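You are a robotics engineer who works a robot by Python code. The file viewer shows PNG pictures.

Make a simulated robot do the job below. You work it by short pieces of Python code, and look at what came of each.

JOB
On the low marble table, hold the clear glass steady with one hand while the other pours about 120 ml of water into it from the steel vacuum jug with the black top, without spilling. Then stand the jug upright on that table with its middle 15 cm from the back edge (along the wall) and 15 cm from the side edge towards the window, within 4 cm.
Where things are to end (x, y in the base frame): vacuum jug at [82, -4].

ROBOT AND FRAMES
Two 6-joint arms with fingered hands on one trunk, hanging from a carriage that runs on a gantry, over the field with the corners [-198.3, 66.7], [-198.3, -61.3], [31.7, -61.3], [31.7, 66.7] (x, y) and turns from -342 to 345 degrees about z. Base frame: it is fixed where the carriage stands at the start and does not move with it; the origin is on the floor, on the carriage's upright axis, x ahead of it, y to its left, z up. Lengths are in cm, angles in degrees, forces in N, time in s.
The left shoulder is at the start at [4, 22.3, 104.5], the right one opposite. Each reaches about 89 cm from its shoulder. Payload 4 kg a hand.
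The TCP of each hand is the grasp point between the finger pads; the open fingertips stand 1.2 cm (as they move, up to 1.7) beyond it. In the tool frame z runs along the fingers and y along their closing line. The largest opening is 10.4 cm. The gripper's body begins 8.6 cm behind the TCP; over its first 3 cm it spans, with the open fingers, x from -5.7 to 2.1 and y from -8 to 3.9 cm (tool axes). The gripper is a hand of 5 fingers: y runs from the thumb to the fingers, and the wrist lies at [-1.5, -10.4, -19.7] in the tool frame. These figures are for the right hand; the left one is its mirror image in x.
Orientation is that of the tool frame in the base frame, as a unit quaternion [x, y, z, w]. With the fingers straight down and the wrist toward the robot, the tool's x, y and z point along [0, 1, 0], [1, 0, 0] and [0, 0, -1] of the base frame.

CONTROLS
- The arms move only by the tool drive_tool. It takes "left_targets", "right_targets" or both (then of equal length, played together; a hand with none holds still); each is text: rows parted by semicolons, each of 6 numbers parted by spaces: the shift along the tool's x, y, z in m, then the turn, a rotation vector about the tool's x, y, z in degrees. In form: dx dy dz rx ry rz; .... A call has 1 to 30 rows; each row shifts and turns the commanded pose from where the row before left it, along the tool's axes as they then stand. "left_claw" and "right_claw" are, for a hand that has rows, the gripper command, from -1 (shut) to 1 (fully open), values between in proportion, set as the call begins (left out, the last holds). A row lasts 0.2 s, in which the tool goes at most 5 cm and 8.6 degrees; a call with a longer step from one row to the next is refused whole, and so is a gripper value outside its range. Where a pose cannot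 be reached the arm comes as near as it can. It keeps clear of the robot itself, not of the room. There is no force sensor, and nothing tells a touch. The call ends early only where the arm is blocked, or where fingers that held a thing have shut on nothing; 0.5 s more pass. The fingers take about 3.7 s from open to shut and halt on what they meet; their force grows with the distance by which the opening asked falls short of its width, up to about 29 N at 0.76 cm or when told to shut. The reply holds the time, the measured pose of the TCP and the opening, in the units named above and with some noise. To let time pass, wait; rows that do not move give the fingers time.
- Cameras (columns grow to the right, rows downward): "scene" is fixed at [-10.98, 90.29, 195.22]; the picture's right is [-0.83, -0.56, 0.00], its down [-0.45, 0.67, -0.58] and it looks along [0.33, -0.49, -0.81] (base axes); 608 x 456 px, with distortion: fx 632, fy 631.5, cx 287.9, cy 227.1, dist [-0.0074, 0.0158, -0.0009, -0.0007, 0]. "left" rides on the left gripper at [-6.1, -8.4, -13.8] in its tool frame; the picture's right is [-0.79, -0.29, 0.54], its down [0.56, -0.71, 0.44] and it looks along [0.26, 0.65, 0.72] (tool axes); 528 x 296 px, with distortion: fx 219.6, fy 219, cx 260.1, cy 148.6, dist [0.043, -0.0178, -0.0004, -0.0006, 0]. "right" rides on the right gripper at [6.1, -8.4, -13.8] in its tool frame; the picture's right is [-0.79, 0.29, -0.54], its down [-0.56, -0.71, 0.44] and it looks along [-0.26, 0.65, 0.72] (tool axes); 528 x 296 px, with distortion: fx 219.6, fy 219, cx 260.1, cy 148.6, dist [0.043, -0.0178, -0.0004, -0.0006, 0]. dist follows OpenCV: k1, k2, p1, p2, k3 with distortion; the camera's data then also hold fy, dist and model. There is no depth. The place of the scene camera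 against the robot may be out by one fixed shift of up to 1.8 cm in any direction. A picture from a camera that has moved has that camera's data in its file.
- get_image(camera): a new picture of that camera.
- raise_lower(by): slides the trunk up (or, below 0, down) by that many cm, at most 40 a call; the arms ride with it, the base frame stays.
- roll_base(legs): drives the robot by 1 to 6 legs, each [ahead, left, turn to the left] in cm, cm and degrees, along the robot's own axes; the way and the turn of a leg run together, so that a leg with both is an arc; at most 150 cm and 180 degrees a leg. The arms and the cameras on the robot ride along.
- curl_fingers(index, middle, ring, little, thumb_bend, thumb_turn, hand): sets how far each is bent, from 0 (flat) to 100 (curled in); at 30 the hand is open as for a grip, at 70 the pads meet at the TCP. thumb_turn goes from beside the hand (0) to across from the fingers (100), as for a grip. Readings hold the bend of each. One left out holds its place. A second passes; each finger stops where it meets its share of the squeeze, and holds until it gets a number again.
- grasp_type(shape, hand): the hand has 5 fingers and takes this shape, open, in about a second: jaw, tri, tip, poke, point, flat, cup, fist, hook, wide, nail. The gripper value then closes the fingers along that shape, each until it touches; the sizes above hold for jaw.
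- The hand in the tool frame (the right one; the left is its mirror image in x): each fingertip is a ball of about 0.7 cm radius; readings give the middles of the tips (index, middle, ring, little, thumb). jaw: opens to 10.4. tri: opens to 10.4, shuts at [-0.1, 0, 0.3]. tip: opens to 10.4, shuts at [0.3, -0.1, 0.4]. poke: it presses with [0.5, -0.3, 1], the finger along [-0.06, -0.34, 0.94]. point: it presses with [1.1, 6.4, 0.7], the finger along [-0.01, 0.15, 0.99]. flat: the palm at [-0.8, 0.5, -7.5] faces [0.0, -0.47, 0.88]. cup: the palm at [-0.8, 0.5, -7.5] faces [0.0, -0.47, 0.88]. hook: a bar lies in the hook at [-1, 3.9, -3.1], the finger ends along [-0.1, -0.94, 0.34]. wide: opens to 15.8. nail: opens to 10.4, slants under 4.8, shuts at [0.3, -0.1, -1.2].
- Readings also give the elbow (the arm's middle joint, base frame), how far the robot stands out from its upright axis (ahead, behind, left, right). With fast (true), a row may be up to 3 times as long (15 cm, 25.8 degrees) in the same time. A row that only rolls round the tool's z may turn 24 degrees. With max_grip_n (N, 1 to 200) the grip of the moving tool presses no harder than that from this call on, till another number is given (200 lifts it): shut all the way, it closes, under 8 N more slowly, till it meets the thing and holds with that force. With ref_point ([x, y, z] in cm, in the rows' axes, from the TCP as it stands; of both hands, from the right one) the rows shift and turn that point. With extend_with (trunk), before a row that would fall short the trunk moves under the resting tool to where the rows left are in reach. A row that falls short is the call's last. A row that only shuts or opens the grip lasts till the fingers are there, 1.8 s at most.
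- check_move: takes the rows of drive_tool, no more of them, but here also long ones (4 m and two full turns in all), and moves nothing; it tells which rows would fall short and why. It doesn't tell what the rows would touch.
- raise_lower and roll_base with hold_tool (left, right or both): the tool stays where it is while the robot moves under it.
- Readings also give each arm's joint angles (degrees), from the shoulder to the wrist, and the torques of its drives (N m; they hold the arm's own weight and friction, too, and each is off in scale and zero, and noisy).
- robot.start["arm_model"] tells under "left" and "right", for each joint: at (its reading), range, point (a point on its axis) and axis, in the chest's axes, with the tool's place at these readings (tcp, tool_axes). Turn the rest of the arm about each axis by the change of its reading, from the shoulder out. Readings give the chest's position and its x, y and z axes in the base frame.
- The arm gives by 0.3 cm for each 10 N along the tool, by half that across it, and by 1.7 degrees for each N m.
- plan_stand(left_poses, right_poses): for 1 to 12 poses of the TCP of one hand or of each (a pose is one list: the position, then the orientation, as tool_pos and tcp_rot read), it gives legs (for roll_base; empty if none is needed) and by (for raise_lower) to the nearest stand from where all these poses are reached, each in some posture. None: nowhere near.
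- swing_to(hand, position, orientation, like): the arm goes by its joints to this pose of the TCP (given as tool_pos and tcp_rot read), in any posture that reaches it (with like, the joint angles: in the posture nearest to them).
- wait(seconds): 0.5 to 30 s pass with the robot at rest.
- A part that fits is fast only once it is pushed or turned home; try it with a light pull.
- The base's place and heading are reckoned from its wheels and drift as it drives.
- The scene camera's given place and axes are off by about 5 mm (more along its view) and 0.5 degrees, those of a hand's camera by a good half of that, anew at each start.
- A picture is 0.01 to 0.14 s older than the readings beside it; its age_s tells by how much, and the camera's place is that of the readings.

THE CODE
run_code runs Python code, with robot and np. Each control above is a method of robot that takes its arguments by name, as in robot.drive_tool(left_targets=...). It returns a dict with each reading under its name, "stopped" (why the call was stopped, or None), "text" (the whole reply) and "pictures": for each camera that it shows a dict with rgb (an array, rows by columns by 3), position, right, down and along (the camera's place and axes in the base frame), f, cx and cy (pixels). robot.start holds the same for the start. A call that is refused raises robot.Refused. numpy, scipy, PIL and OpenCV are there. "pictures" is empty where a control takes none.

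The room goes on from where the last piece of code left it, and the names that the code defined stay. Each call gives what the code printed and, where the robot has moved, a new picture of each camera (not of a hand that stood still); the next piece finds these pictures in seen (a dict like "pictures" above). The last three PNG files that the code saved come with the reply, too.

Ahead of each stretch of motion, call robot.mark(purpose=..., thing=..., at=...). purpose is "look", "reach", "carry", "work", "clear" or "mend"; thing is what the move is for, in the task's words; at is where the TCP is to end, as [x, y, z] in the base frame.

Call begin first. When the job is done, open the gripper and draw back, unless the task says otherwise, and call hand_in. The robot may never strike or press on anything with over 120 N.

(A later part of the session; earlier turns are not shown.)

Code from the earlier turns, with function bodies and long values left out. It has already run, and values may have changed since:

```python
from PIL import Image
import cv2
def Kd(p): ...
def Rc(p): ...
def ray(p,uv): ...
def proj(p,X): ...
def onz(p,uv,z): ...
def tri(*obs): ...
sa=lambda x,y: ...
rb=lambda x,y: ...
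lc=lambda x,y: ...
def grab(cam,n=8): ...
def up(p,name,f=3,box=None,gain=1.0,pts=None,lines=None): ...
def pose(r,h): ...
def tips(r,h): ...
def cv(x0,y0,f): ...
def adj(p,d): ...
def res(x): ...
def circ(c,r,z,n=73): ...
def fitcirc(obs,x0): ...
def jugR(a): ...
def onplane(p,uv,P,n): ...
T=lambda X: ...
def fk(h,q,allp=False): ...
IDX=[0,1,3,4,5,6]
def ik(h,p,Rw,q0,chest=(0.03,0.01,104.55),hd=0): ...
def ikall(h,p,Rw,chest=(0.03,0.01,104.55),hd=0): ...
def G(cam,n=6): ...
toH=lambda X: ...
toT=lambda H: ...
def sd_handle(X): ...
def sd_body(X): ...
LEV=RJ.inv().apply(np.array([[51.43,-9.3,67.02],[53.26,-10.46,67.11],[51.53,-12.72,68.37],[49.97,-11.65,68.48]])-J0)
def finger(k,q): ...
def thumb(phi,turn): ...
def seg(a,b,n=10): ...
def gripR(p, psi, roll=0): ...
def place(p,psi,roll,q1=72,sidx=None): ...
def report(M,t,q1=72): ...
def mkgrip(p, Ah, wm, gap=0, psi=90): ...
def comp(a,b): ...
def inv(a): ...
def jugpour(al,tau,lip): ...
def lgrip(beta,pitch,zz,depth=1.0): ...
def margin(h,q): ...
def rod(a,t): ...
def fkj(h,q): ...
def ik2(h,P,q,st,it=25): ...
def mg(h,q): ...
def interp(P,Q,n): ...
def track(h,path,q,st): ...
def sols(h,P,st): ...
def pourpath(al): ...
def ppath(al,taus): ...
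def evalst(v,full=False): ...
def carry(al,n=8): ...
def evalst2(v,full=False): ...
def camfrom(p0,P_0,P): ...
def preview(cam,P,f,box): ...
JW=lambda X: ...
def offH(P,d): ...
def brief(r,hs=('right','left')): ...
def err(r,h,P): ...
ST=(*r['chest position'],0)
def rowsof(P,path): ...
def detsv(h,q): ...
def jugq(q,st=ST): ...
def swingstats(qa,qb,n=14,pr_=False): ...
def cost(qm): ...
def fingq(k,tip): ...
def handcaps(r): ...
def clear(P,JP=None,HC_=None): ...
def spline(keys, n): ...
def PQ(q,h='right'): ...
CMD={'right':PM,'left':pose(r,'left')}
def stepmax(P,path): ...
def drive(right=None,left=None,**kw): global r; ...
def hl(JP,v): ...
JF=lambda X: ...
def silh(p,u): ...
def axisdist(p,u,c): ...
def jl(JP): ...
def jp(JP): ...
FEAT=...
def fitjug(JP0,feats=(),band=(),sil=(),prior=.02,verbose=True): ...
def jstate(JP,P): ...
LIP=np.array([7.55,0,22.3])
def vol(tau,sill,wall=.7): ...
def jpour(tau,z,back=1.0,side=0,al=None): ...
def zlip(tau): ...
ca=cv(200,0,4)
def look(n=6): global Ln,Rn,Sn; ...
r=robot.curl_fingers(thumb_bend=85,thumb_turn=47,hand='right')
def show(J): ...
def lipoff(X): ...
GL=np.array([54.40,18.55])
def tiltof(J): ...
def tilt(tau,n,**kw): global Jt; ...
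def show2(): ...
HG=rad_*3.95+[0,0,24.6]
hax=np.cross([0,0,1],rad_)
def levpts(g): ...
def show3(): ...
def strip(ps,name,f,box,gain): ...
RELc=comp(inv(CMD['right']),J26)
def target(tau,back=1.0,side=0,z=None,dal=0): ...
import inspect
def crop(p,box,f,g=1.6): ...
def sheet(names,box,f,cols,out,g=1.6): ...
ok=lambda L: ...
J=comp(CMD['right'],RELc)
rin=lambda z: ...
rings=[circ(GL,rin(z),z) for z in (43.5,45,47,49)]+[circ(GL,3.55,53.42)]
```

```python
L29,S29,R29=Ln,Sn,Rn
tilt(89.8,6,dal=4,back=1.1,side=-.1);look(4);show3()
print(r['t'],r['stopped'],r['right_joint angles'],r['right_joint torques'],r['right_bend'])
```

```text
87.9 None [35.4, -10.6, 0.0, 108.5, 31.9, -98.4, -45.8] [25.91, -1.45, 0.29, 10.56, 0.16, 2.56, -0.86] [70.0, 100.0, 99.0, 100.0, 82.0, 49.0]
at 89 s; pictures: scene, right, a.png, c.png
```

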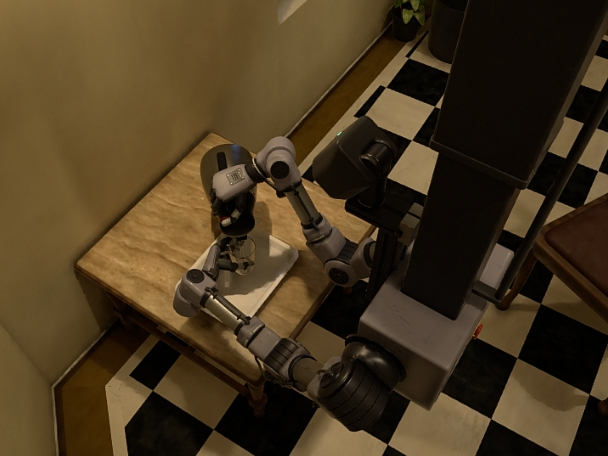

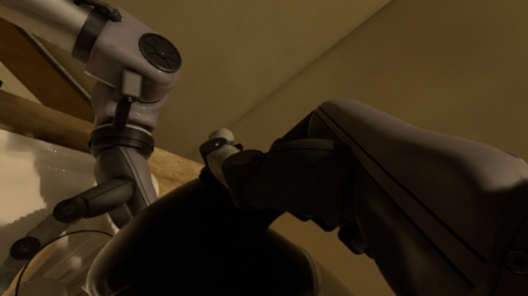

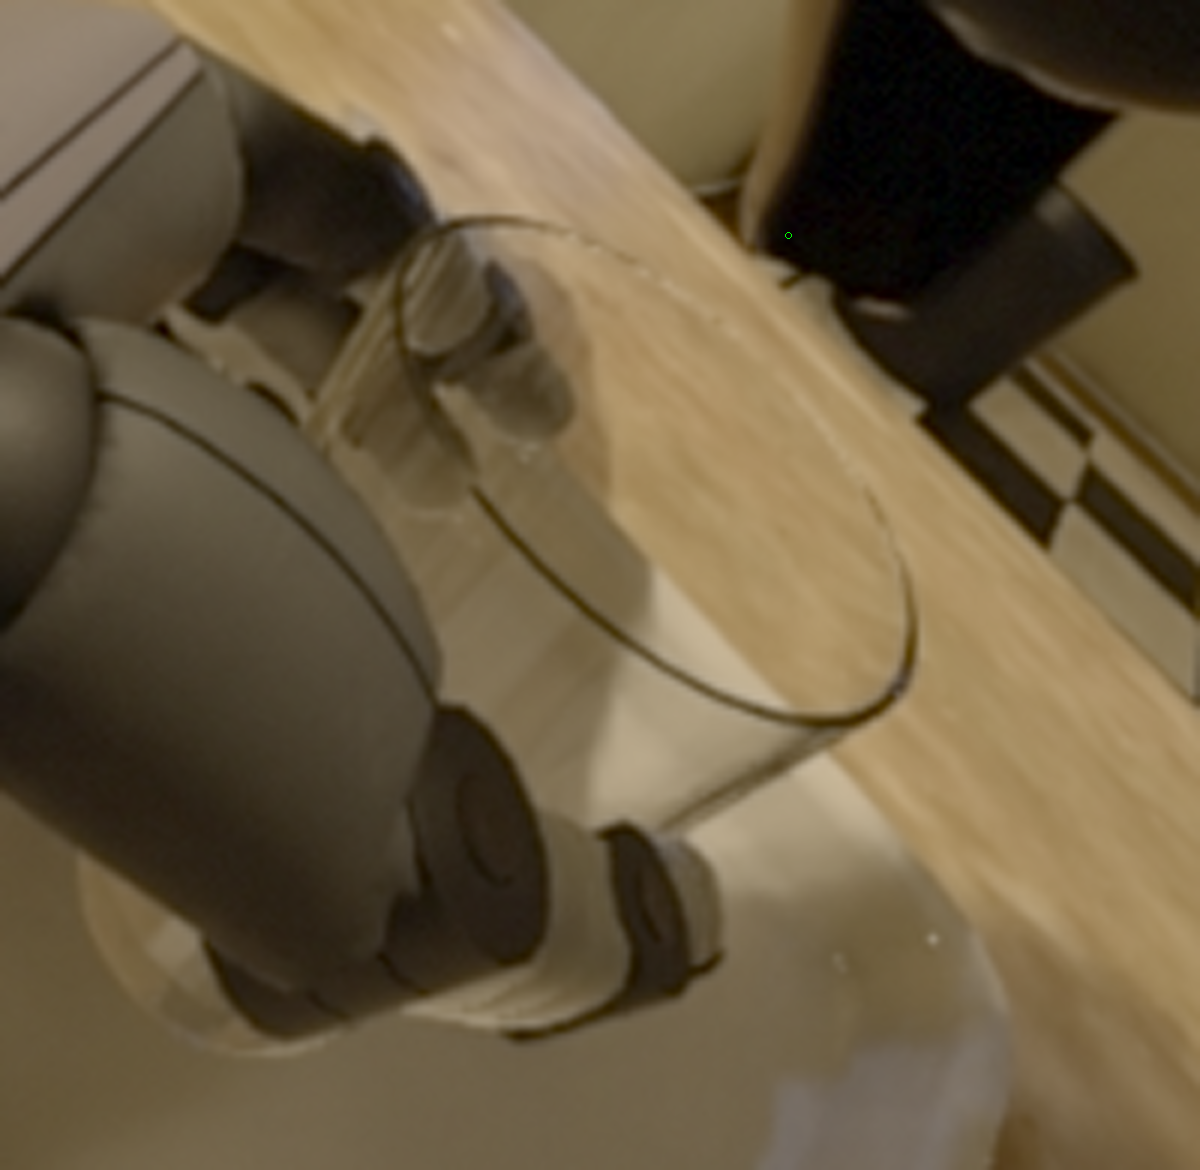

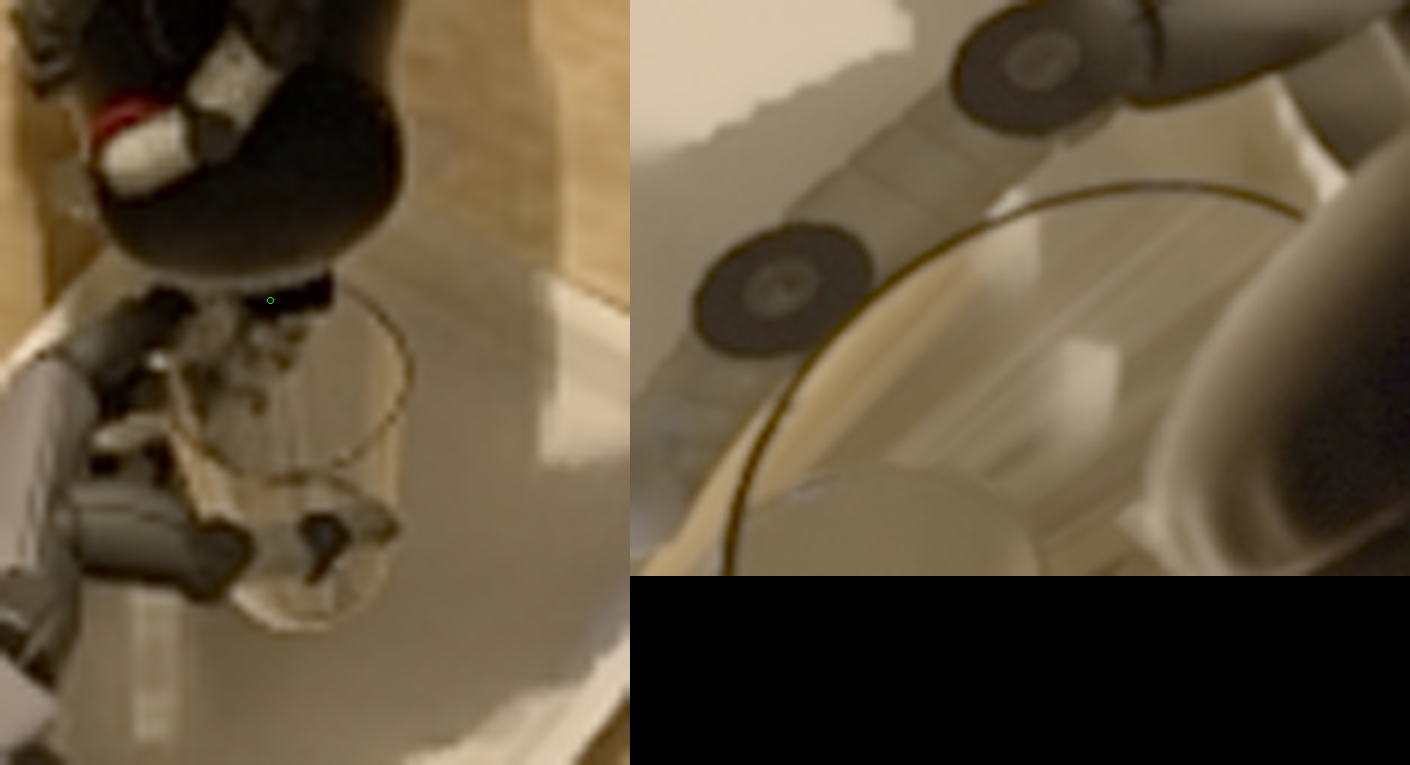

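```python
L30,S30,R30=Ln,Sn,Rn
tilt(93,6,dal=3,back=1.1,side=-.1);look(4);show3()
print(r['t'],r['stopped'],r['right_joint angles'],r['right_joint torques'],r['right_bend'])
```

```text
91.0 None [35.0, -12.4, 0.0, 109.6, 30.6, -99.7, -50.3] [24.98, -2.39, 0.14, 10.33, 0.27, 2.53, -0.94] [70.0, 100.0, 100.0, 100.0, 82.0, 49.0]
at 91 s; pictures: scene, right, a.png, c.png
```

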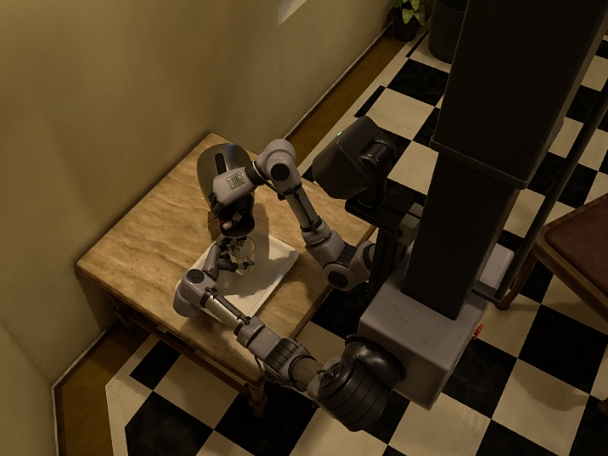

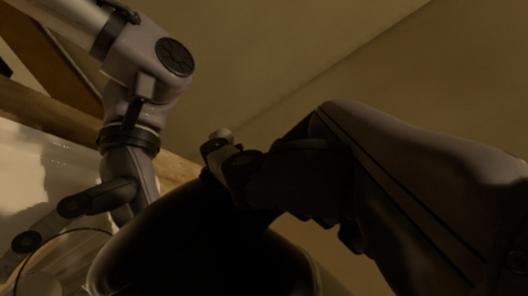

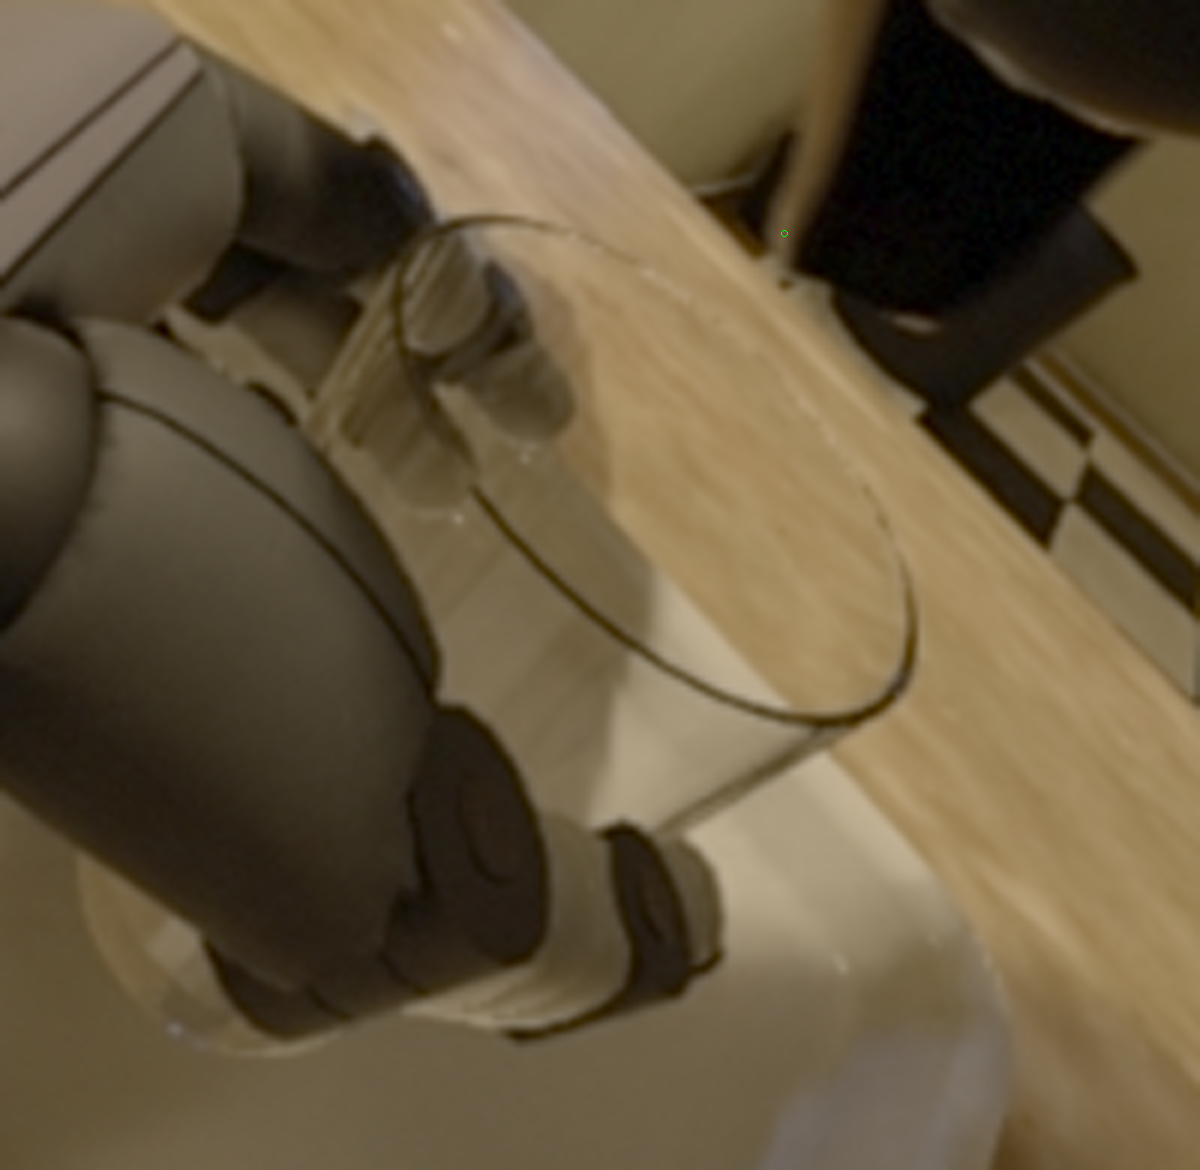

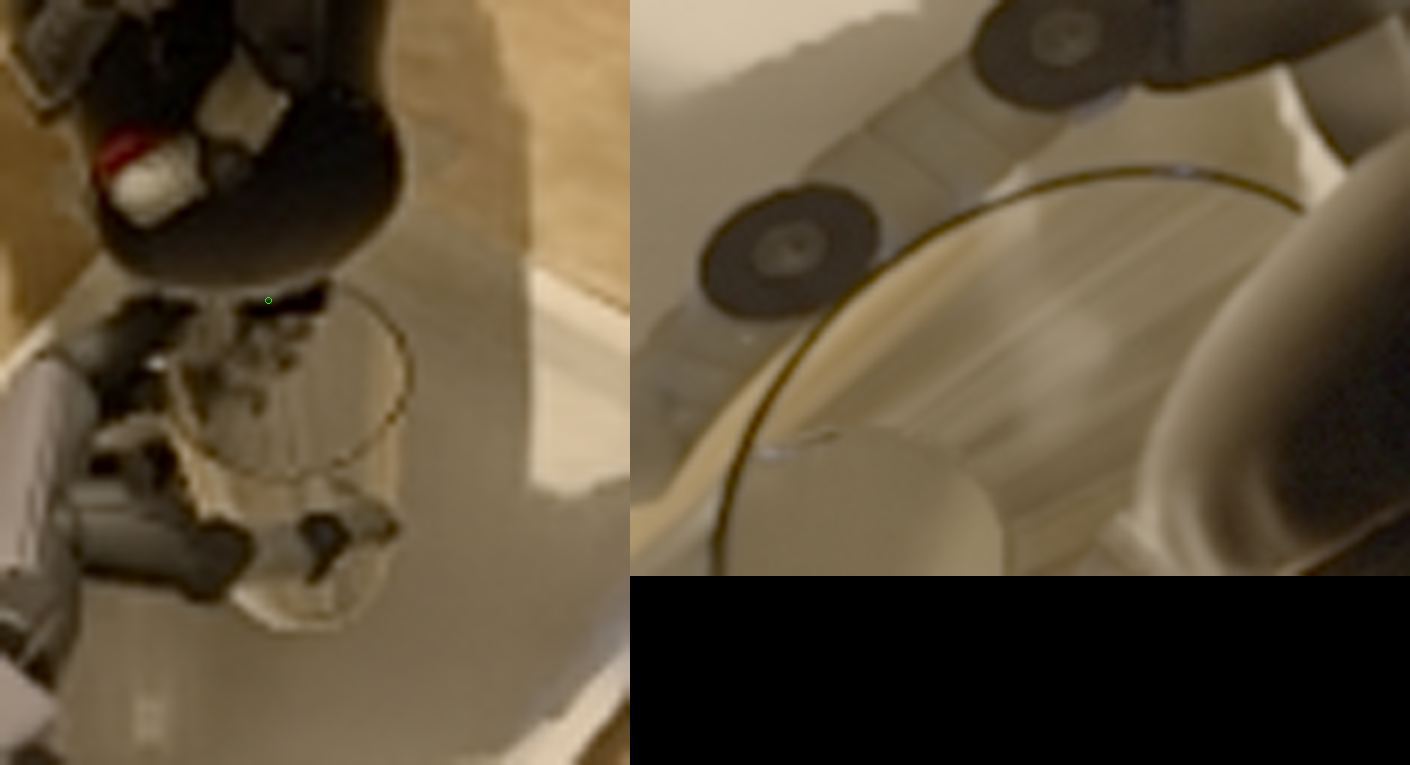

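```python
L31,S31,R31=Ln,Sn,Rn
look(6)
sheet(['L30','L31','Ln'],(260,95,350,185),6,3,'a.png',1.8)
sheet(['R30','R31','Rn'],(10,246,110,296),9,2,'b.png',1.8)
def diffim(a,b,box,f,out,k=6):
    A=a['rgb'].astype(float)[box[1]:box[3],box[0]:box[2]];B=b['rgb'].astype(float)[box[1]:box[3],box[0]:box[2]]
    g=np.median((A+1)/(B+1),axis=(0,1));D=np.clip(128+k*(B*g-A),0,255).astype(np.uint8)
    Image.fromarray(cv2.resize(D,None,fx=f,fy=f,interpolation=cv2.INTER_CUBIC)).save(out)
diffim(L31,Ln,(175,90,375,285),5,'c.png',10)
```

```text
at 91 s; pictures: a.png, b.png, c.png
```

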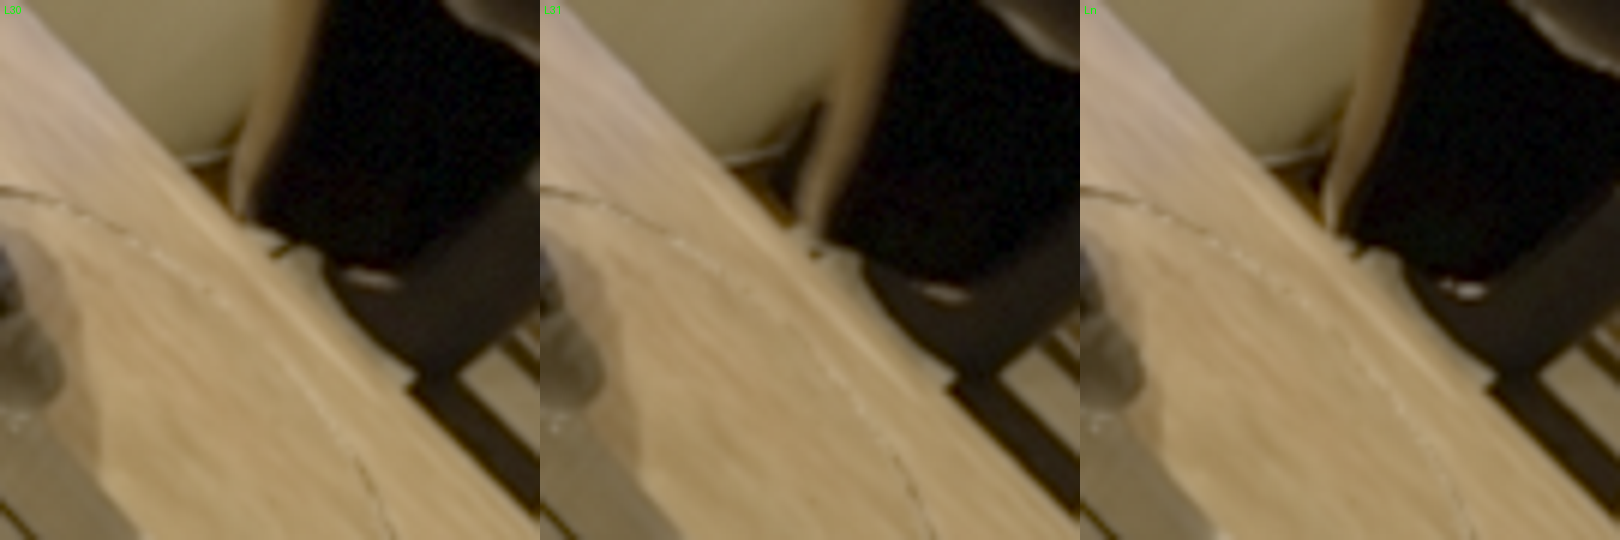

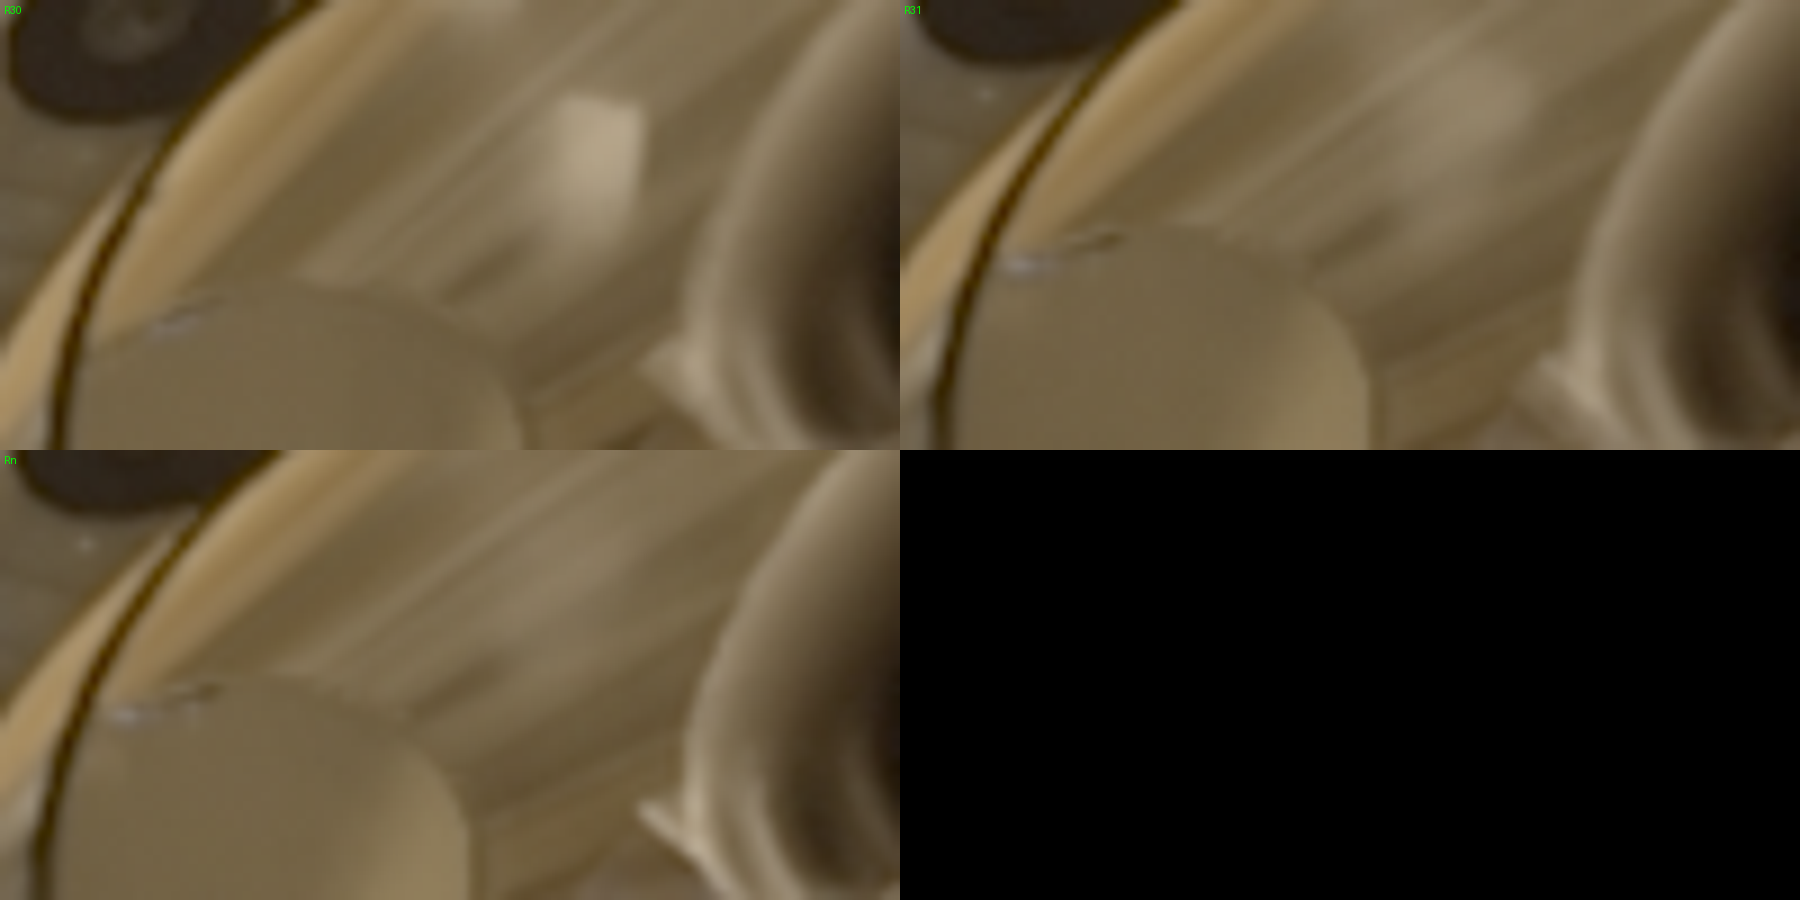

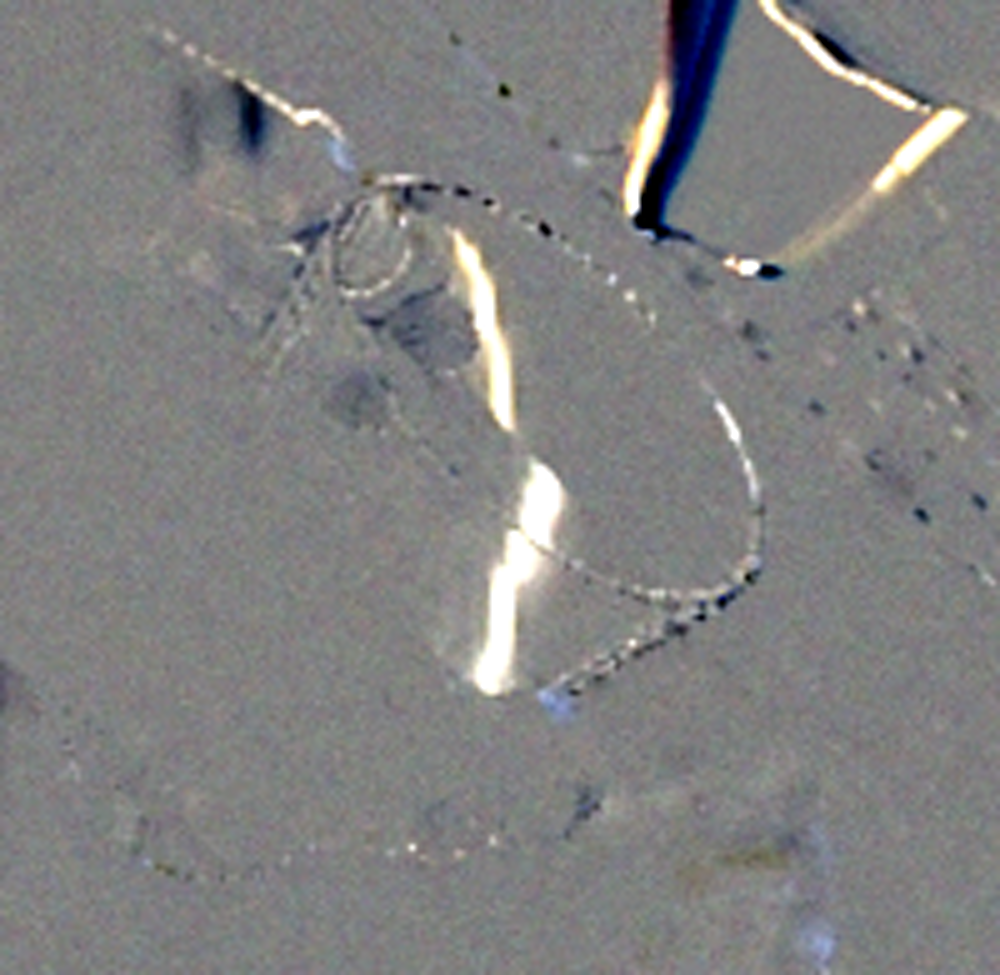

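```python
L32,S32,R32=Ln,Sn,Rn
sheet(['R28','R29','R30','R31','R32'],(185,115,255,195),5,5,'a.png',2.2)
J=comp(CMD['right'],RELc)
up(Sn,'b.png',6,(170,120,320,290),1.4,lines=jl(J))
up(Ln,'c.png',4,(200,0,528,200),1.8,lines=jl(J))
```

```text
at 91 s; pictures: a.png, b.png, c.png
```

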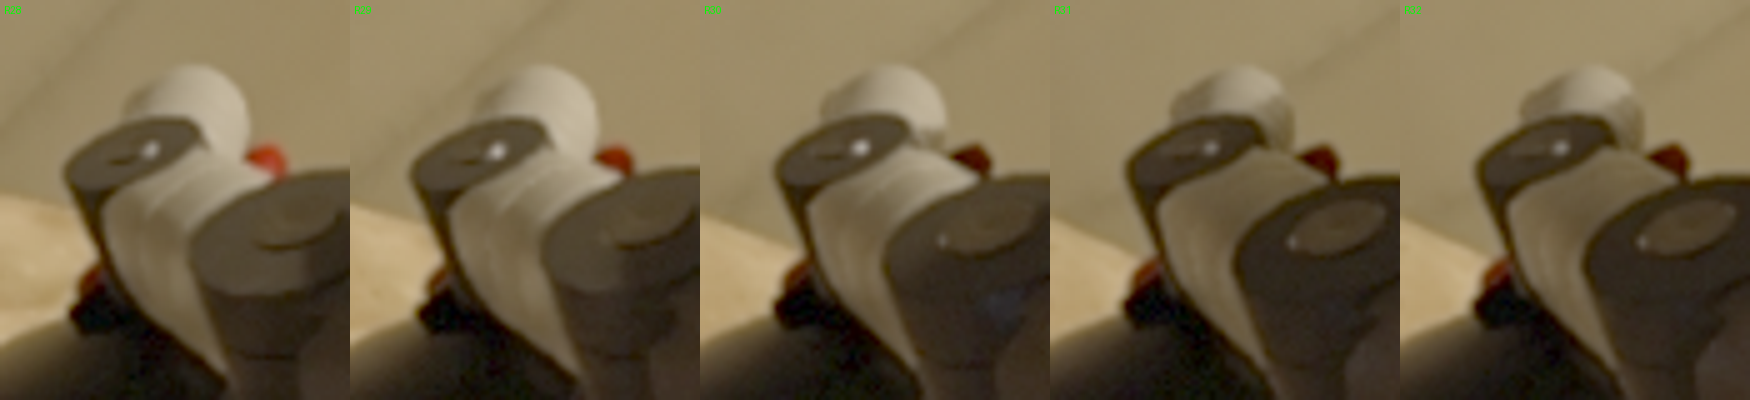

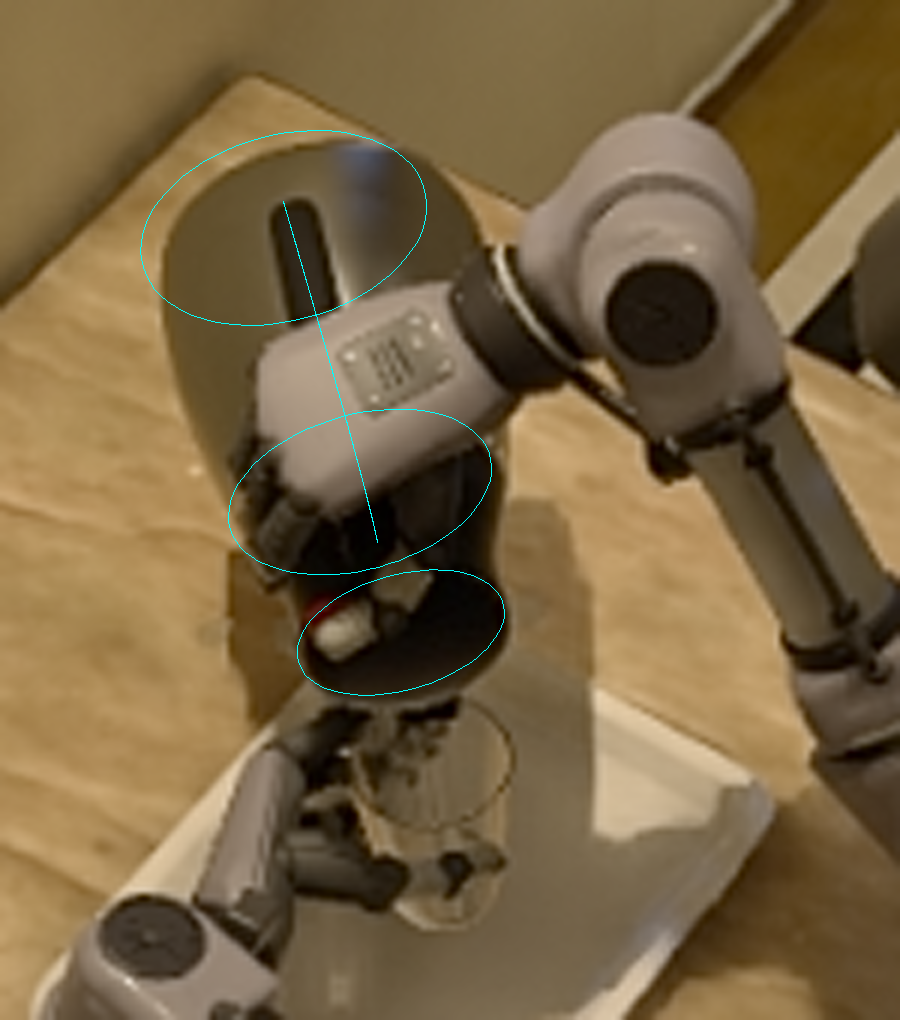

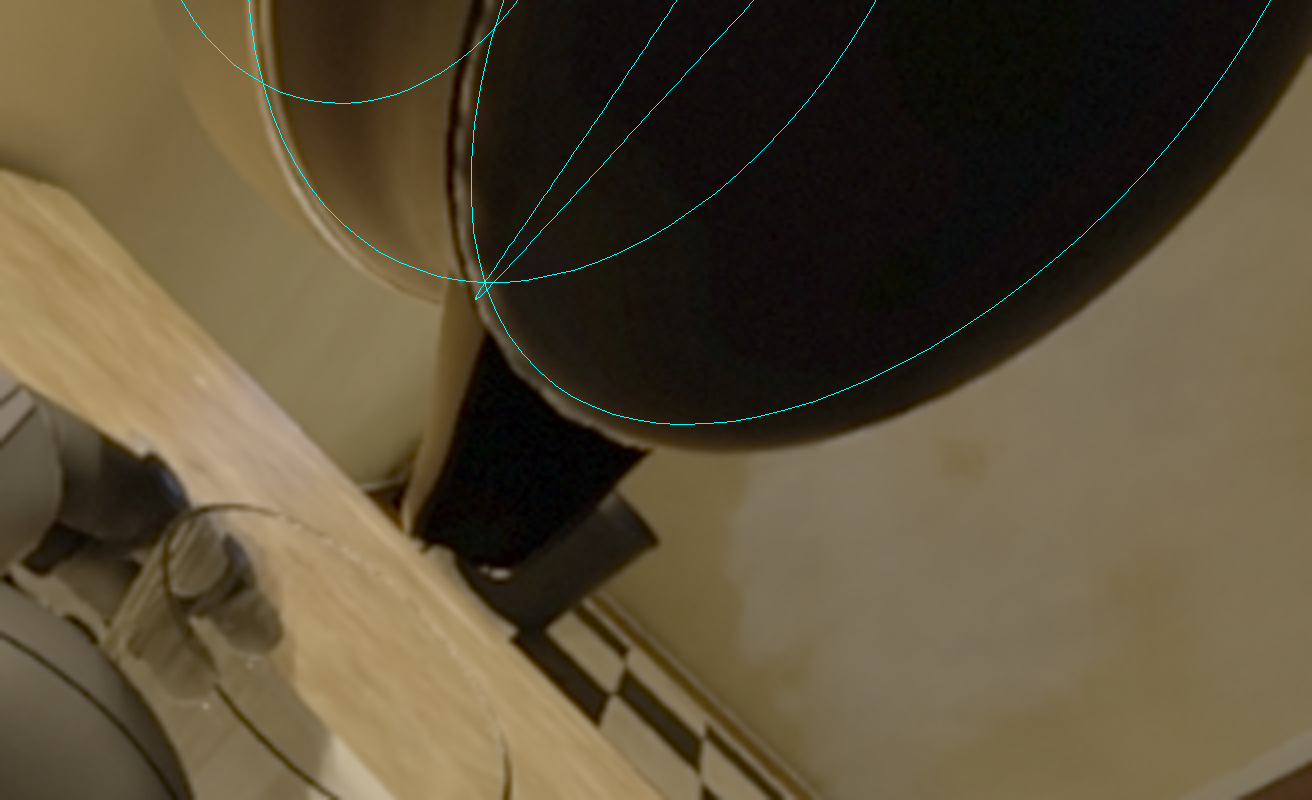

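```python
cs=cv(170,120,6)
sil=[(Sn,cs(*u)) for u in[(162,290),(178,390),(212,475),(215,172),(300,143),(400,152),(462,213),(497,545),(509,632),(400,702),(305,668)]]
sil+=[(Ln,ca(*u)) for u in[(160,30),(200,120),(270,200),(750,450),(1000,365),(1200,200),(1290,90)]]
band=[(Ln,ca(*u)) for u in[(258,30),(272,130),(312,208),(370,265),(425,293)]]
Jf=fitjug(J,[(Ln,ca(458,556),'lip'),(Sn,cs(292,200),'hend'),(Rn,cv(185,115,5)(1478-1400,303),'lugF')],band,sil)
print(tiltof(Jf),lipoff(Jf), tiltof(comp(pose(r,'right'),RELc)))
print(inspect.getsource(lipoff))
up(Sn,'b.png',6,(170,120,320,290),1.4,lines=jl(Jf))
up(Ln,'c.png',4,(200,0,528,200),1.8,lines=jl(Jf),pts=jp(Jf))
for sill in (3.7,3.0,2.5,2.0): print(sill,vol(np.array([86,89,92,95,98,101,105,110]),(sill,20.5)),vol(np.array([86,89,92,95,98,101,105,110]),(sill,20.5),wall=.25))
```

```text
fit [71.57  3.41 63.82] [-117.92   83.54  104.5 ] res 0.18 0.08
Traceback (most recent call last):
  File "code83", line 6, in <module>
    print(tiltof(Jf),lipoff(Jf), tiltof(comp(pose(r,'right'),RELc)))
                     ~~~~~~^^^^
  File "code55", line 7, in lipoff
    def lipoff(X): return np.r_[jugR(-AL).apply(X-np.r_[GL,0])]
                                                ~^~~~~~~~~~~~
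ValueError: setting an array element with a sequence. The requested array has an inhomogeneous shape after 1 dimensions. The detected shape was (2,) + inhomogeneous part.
at 91 s; pictures: none, as the robot has not moved
```

```python
def lipinfo(JP):
    ax_=JP[1].apply([0,0,1]);al=np.degrees(np.arctan2(ax_[1],ax_[0]));lip=JP[0]+JP[1].apply(LIP)
    return 'tilt %.1f heading %.1f lip(fwd,left,z) %s roll %.1f'%(tiltof(JP),al,jugR(-al).apply(lip-np.r_[GL,0]).round(2),np.degrees(np.arcsin(JP[1].apply([0,1,0])[2])))
print(lipinfo(Jf));print(lipinfo(J))
up(Sn,'b.png',6,(170,120,320,290),1.4,lines=jl(Jf))
up(Ln,'c.png',4,(200,0,528,200),1.8,lines=jl(Jf),pts=jp(Jf))
for sill in (3.7,3.0,2.5,2.0): print(sill,vol(np.array([86,89,92,95,98,101,105,110]),(sill,20.5)),vol(np.array([86,89,92,95,98,101,105,110]),(sill,20.5),wall=.25))
```

```text
tilt 91.6 heading 137.7 lip(fwd,left,z) [-0.81  0.46 55.69] roll 6.2
tilt 93.0 heading 139.8 lip(fwd,left,z) [-1.1 -0.1 55.8] roll 4.0
3.7 [455, 345, 242, 151, 75, 25, 1, 1] [567, 448, 334, 230, 139, 69, 19, 5]
3.0 [597, 479, 369, 266, 173, 97, 36, 11] [726, 598, 478, 364, 260, 168, 82, 34]
2.5 [705, 586, 468, 359, 257, 169, 84, 35] [845, 716, 589, 469, 356, 255, 146, 71]
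2.0 [820, 694, 576, 461, 353, 253, 147, 73] [969, 835, 707, 582, 463, 353, 225, 123]
at 91 s; pictures: b.png, c.png
```

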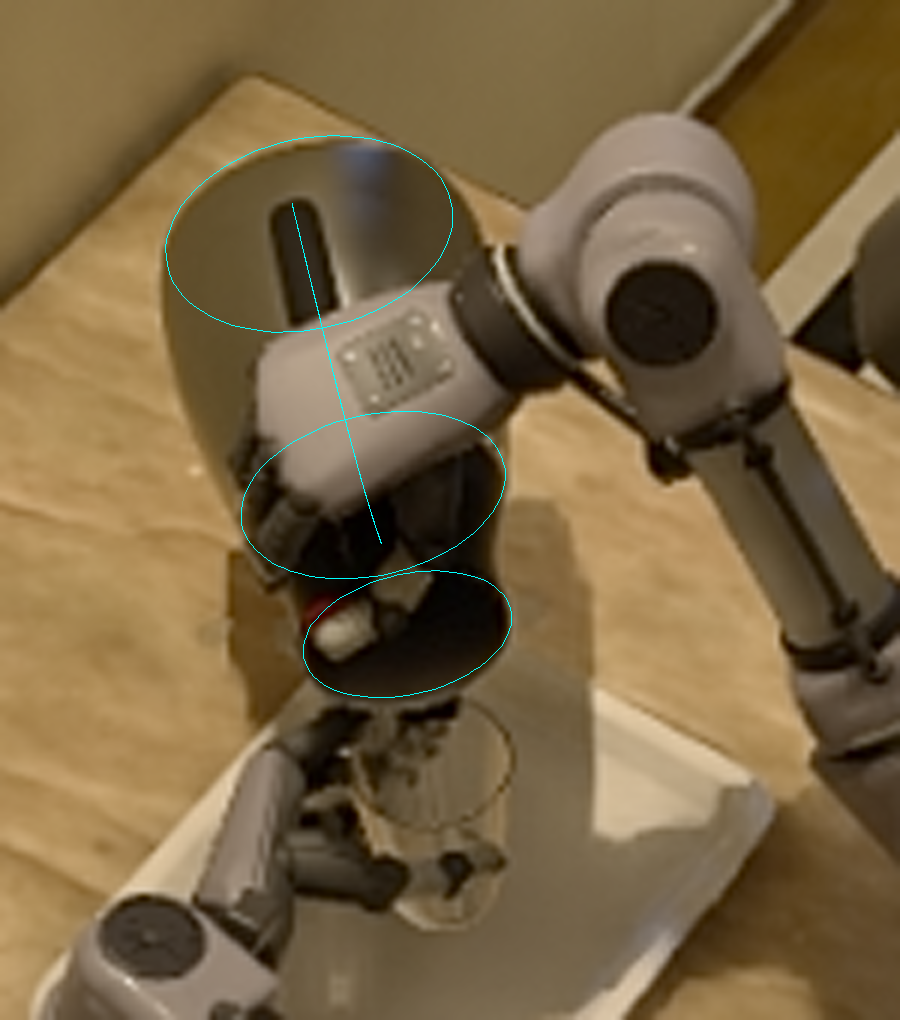

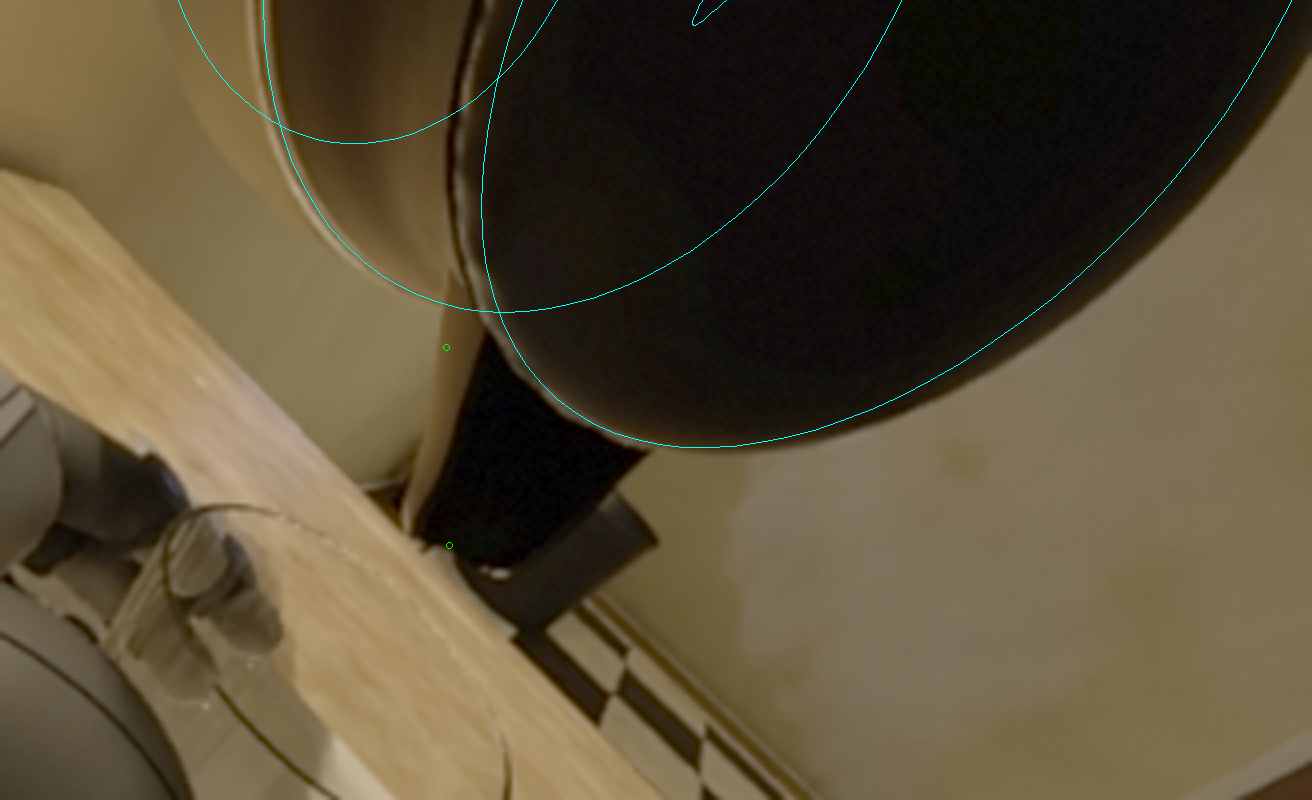

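```python
RELc=comp(inv(CMD['right']),Jf)
am=robot.start['arm_model']['right']
print(am if not isinstance(am,dict) else {k:(v if k!='joints' else [(j['at'],j['range']) for j in v]) for k,v in am.items()})
def tpath(tau,n,**kw):
    Jt_=target(tau,**kw);J=comp(CMD['right'],RELc)
    a=(J[0]+J[1].apply(LIP),J[1]);b=(Jt_[0]+Jt_[1].apply(LIP),Jt_[1])
    return [comp((P[0]-P[1].apply(LIP),P[1]),inv(RELc)) for P in interp(a,b,n)]
```

```text
{'at': [33.65, 15.25, 0.0, 119.37, -163.16, 114.92, -171.82], 'range': [[-66.0, 170.0], [-23.0, 147.0], [0.0, 0.0], [2.0, 144.0], [-164.0, 164.0], [-115.0, 115.0], [-172.0, 172.0]], 'point': [[4.0, -15.23, 0.0], [4.0, -22.3, 0.0], [9.52, -25.01, -8.29], [24.91, -31.35, -25.96], [32.14, -30.77, -18.59], [41.16, -21.87, -0.71], [44.47, -21.86, -5.1]], 'axis': [[0.0, -1.0, 0.0], [-0.8324, 0.0, -0.5541], [0.0, 0.0, 0.0], [-0.1457, -0.9648, 0.2189], [0.4633, 0.129, 0.8768], [-0.1138, 0.9898, -0.0855], [0.6018, 0.0003, -0.7986]], 'slides': [False, False, False, False, False, False, False], 'tcp': [51.6, -20.36, -20.43], 'tool_axes': [[-0.0002, 1.0, 0.0002], [1.0, 0.0002, 0.0], [0.0, 0.0002, -1.0]]}
at 91 s; pictures: none, as the robot has not moved
```

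```python
q0=np.array(r['right_joint angles'])[IDX]
for tau,dal in [(95,0),(98,0),(98,5),(101,5),(101,10),(105,10),(105,18),(110,20),(110,28)]:
    p=tpath(tau,8,dal=dal,back=.7,side=0)
    m,sv,qs=track('right',p,q0,ST)
    c=robot.check_move(right_targets=rowsof(CMD['right'],p))
    print(tau,dal,qs[-1].round(0),c['text'][:260].replace('\n',' | '))
```

```text
95 0 [  35.  -18.  111.   22. -101.  -57.] every row is in reach | right fingertips at the last pose, as now bent (base frame): [[59.0, 22.3, 67.1], [57.0, 19.2, 72.5], [58.3, 18.8, 73.4], [58.4, 16.8, 74.3], [54.3, 24.2, 68.0]]
98 0 [  34.  -21.  112.   18. -101.  -61.] every row is in reach | right fingertips at the last pose, as now bent (base frame): [[58.6, 22.7, 67.1], [56.3, 19.7, 72.6], [57.6, 19.5, 73.5], [57.7, 17.4, 74.5], [53.8, 24.6, 67.7]]
98 5 [  34.  -19.  112.   24. -103.  -62.] every row is in reach | right fingertips at the last pose, as now bent (base frame): [[58.2, 23.1, 67.1], [56.2, 20.0, 72.5], [57.6, 19.8, 73.5], [57.8, 17.7, 74.5], [53.3, 24.6, 67.7]]
101 5 [  33.  -21.  113.   20. -103.  -66.] right hand would fall short: row 5, 6 (row 5: the arm would meet the robot's body; short by 0.4 cm and 1.0 degrees; another posture of the arm reaches the last pose; with extend_with the robot looks for a place from which the rows are in reach) | right fingertip
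101 10 [  34.  -19.  113.   26. -105.  -66.] right hand would fall short: row 6, 8 (row 6: the arm would meet the robot's body; short by 0.3 cm and 1.0 degrees; another posture of the arm reaches the last pose; with extend_with the robot looks for a place from which the rows are in reach) | right fingertip
105 10 [  32.  -23.  115.   20. -105.  -72.] right hand would fall short: row 4, 5, 6, 7, 8 (row 4: the arm would meet the robot's body; short by 0.4 cm and 2.0 degrees; another posture of the arm reaches the last pose; with extend_with the robot looks for a place from which the rows are in reach) | right 
105 18 [  33.  -19.  115.   30. -109.  -72.] right hand would fall short: row 6, 7, 8 (row 6: the arm would meet the robot's body; short by 0.5 cm and 2.0 degrees; another posture of the arm reaches the last pose; with extend_with the robot looks for a place from which the rows are in reach) | right finger
110 20 [  31.  -22.  118.   27. -109.  -79.] right hand would fall short: row 4, 5, 6, 7, 8 (row 4: the arm would meet the robot's body; short by 0.5 cm and 2.0 degrees; another posture of the arm reaches the last pose; with extend_with the robot looks for a place from which the rows are in reach) | right 
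110 28 [  32.  -17.  117.   38. -112.  -79.] right hand would fall short: row 7, 8 (row 7: the arm would meet the robot's body; short by 0.7 cm and 4.0 degrees; another posture of the arm reaches the last pose; with extend_with the robot looks for a place from which the rows are in reach) | right fingertip
at 91 s; pictures: scene
```

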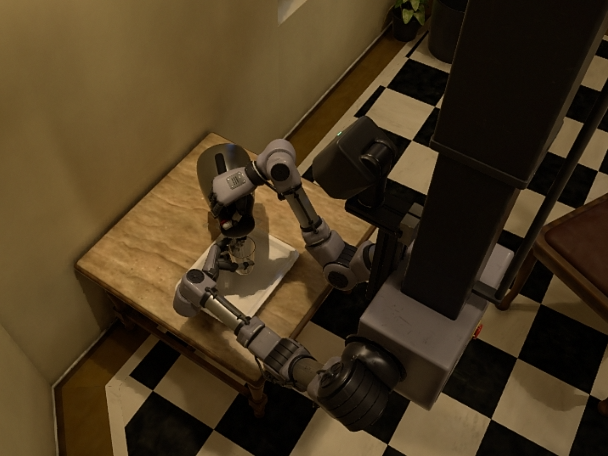

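```python
tilt(94.8,6,dal=2,back=.7,side=0.1);look(2);look(4);show3()
print(r['t'],r['stopped'],r['right_joint angles'],r['right_joint torques'],r['right_bend'])
```

```text
93.2 None [34.7, -15.3, 0.0, 110.3, 27.9, -100.8, -54.9] [24.24, -3.36, 0.35, 10.28, 0.24, 2.63, -1.06] [70.0, 100.0, 99.0, 100.0, 82.0, 49.0]
at 94 s; pictures: scene, right, a.png, c.png
```

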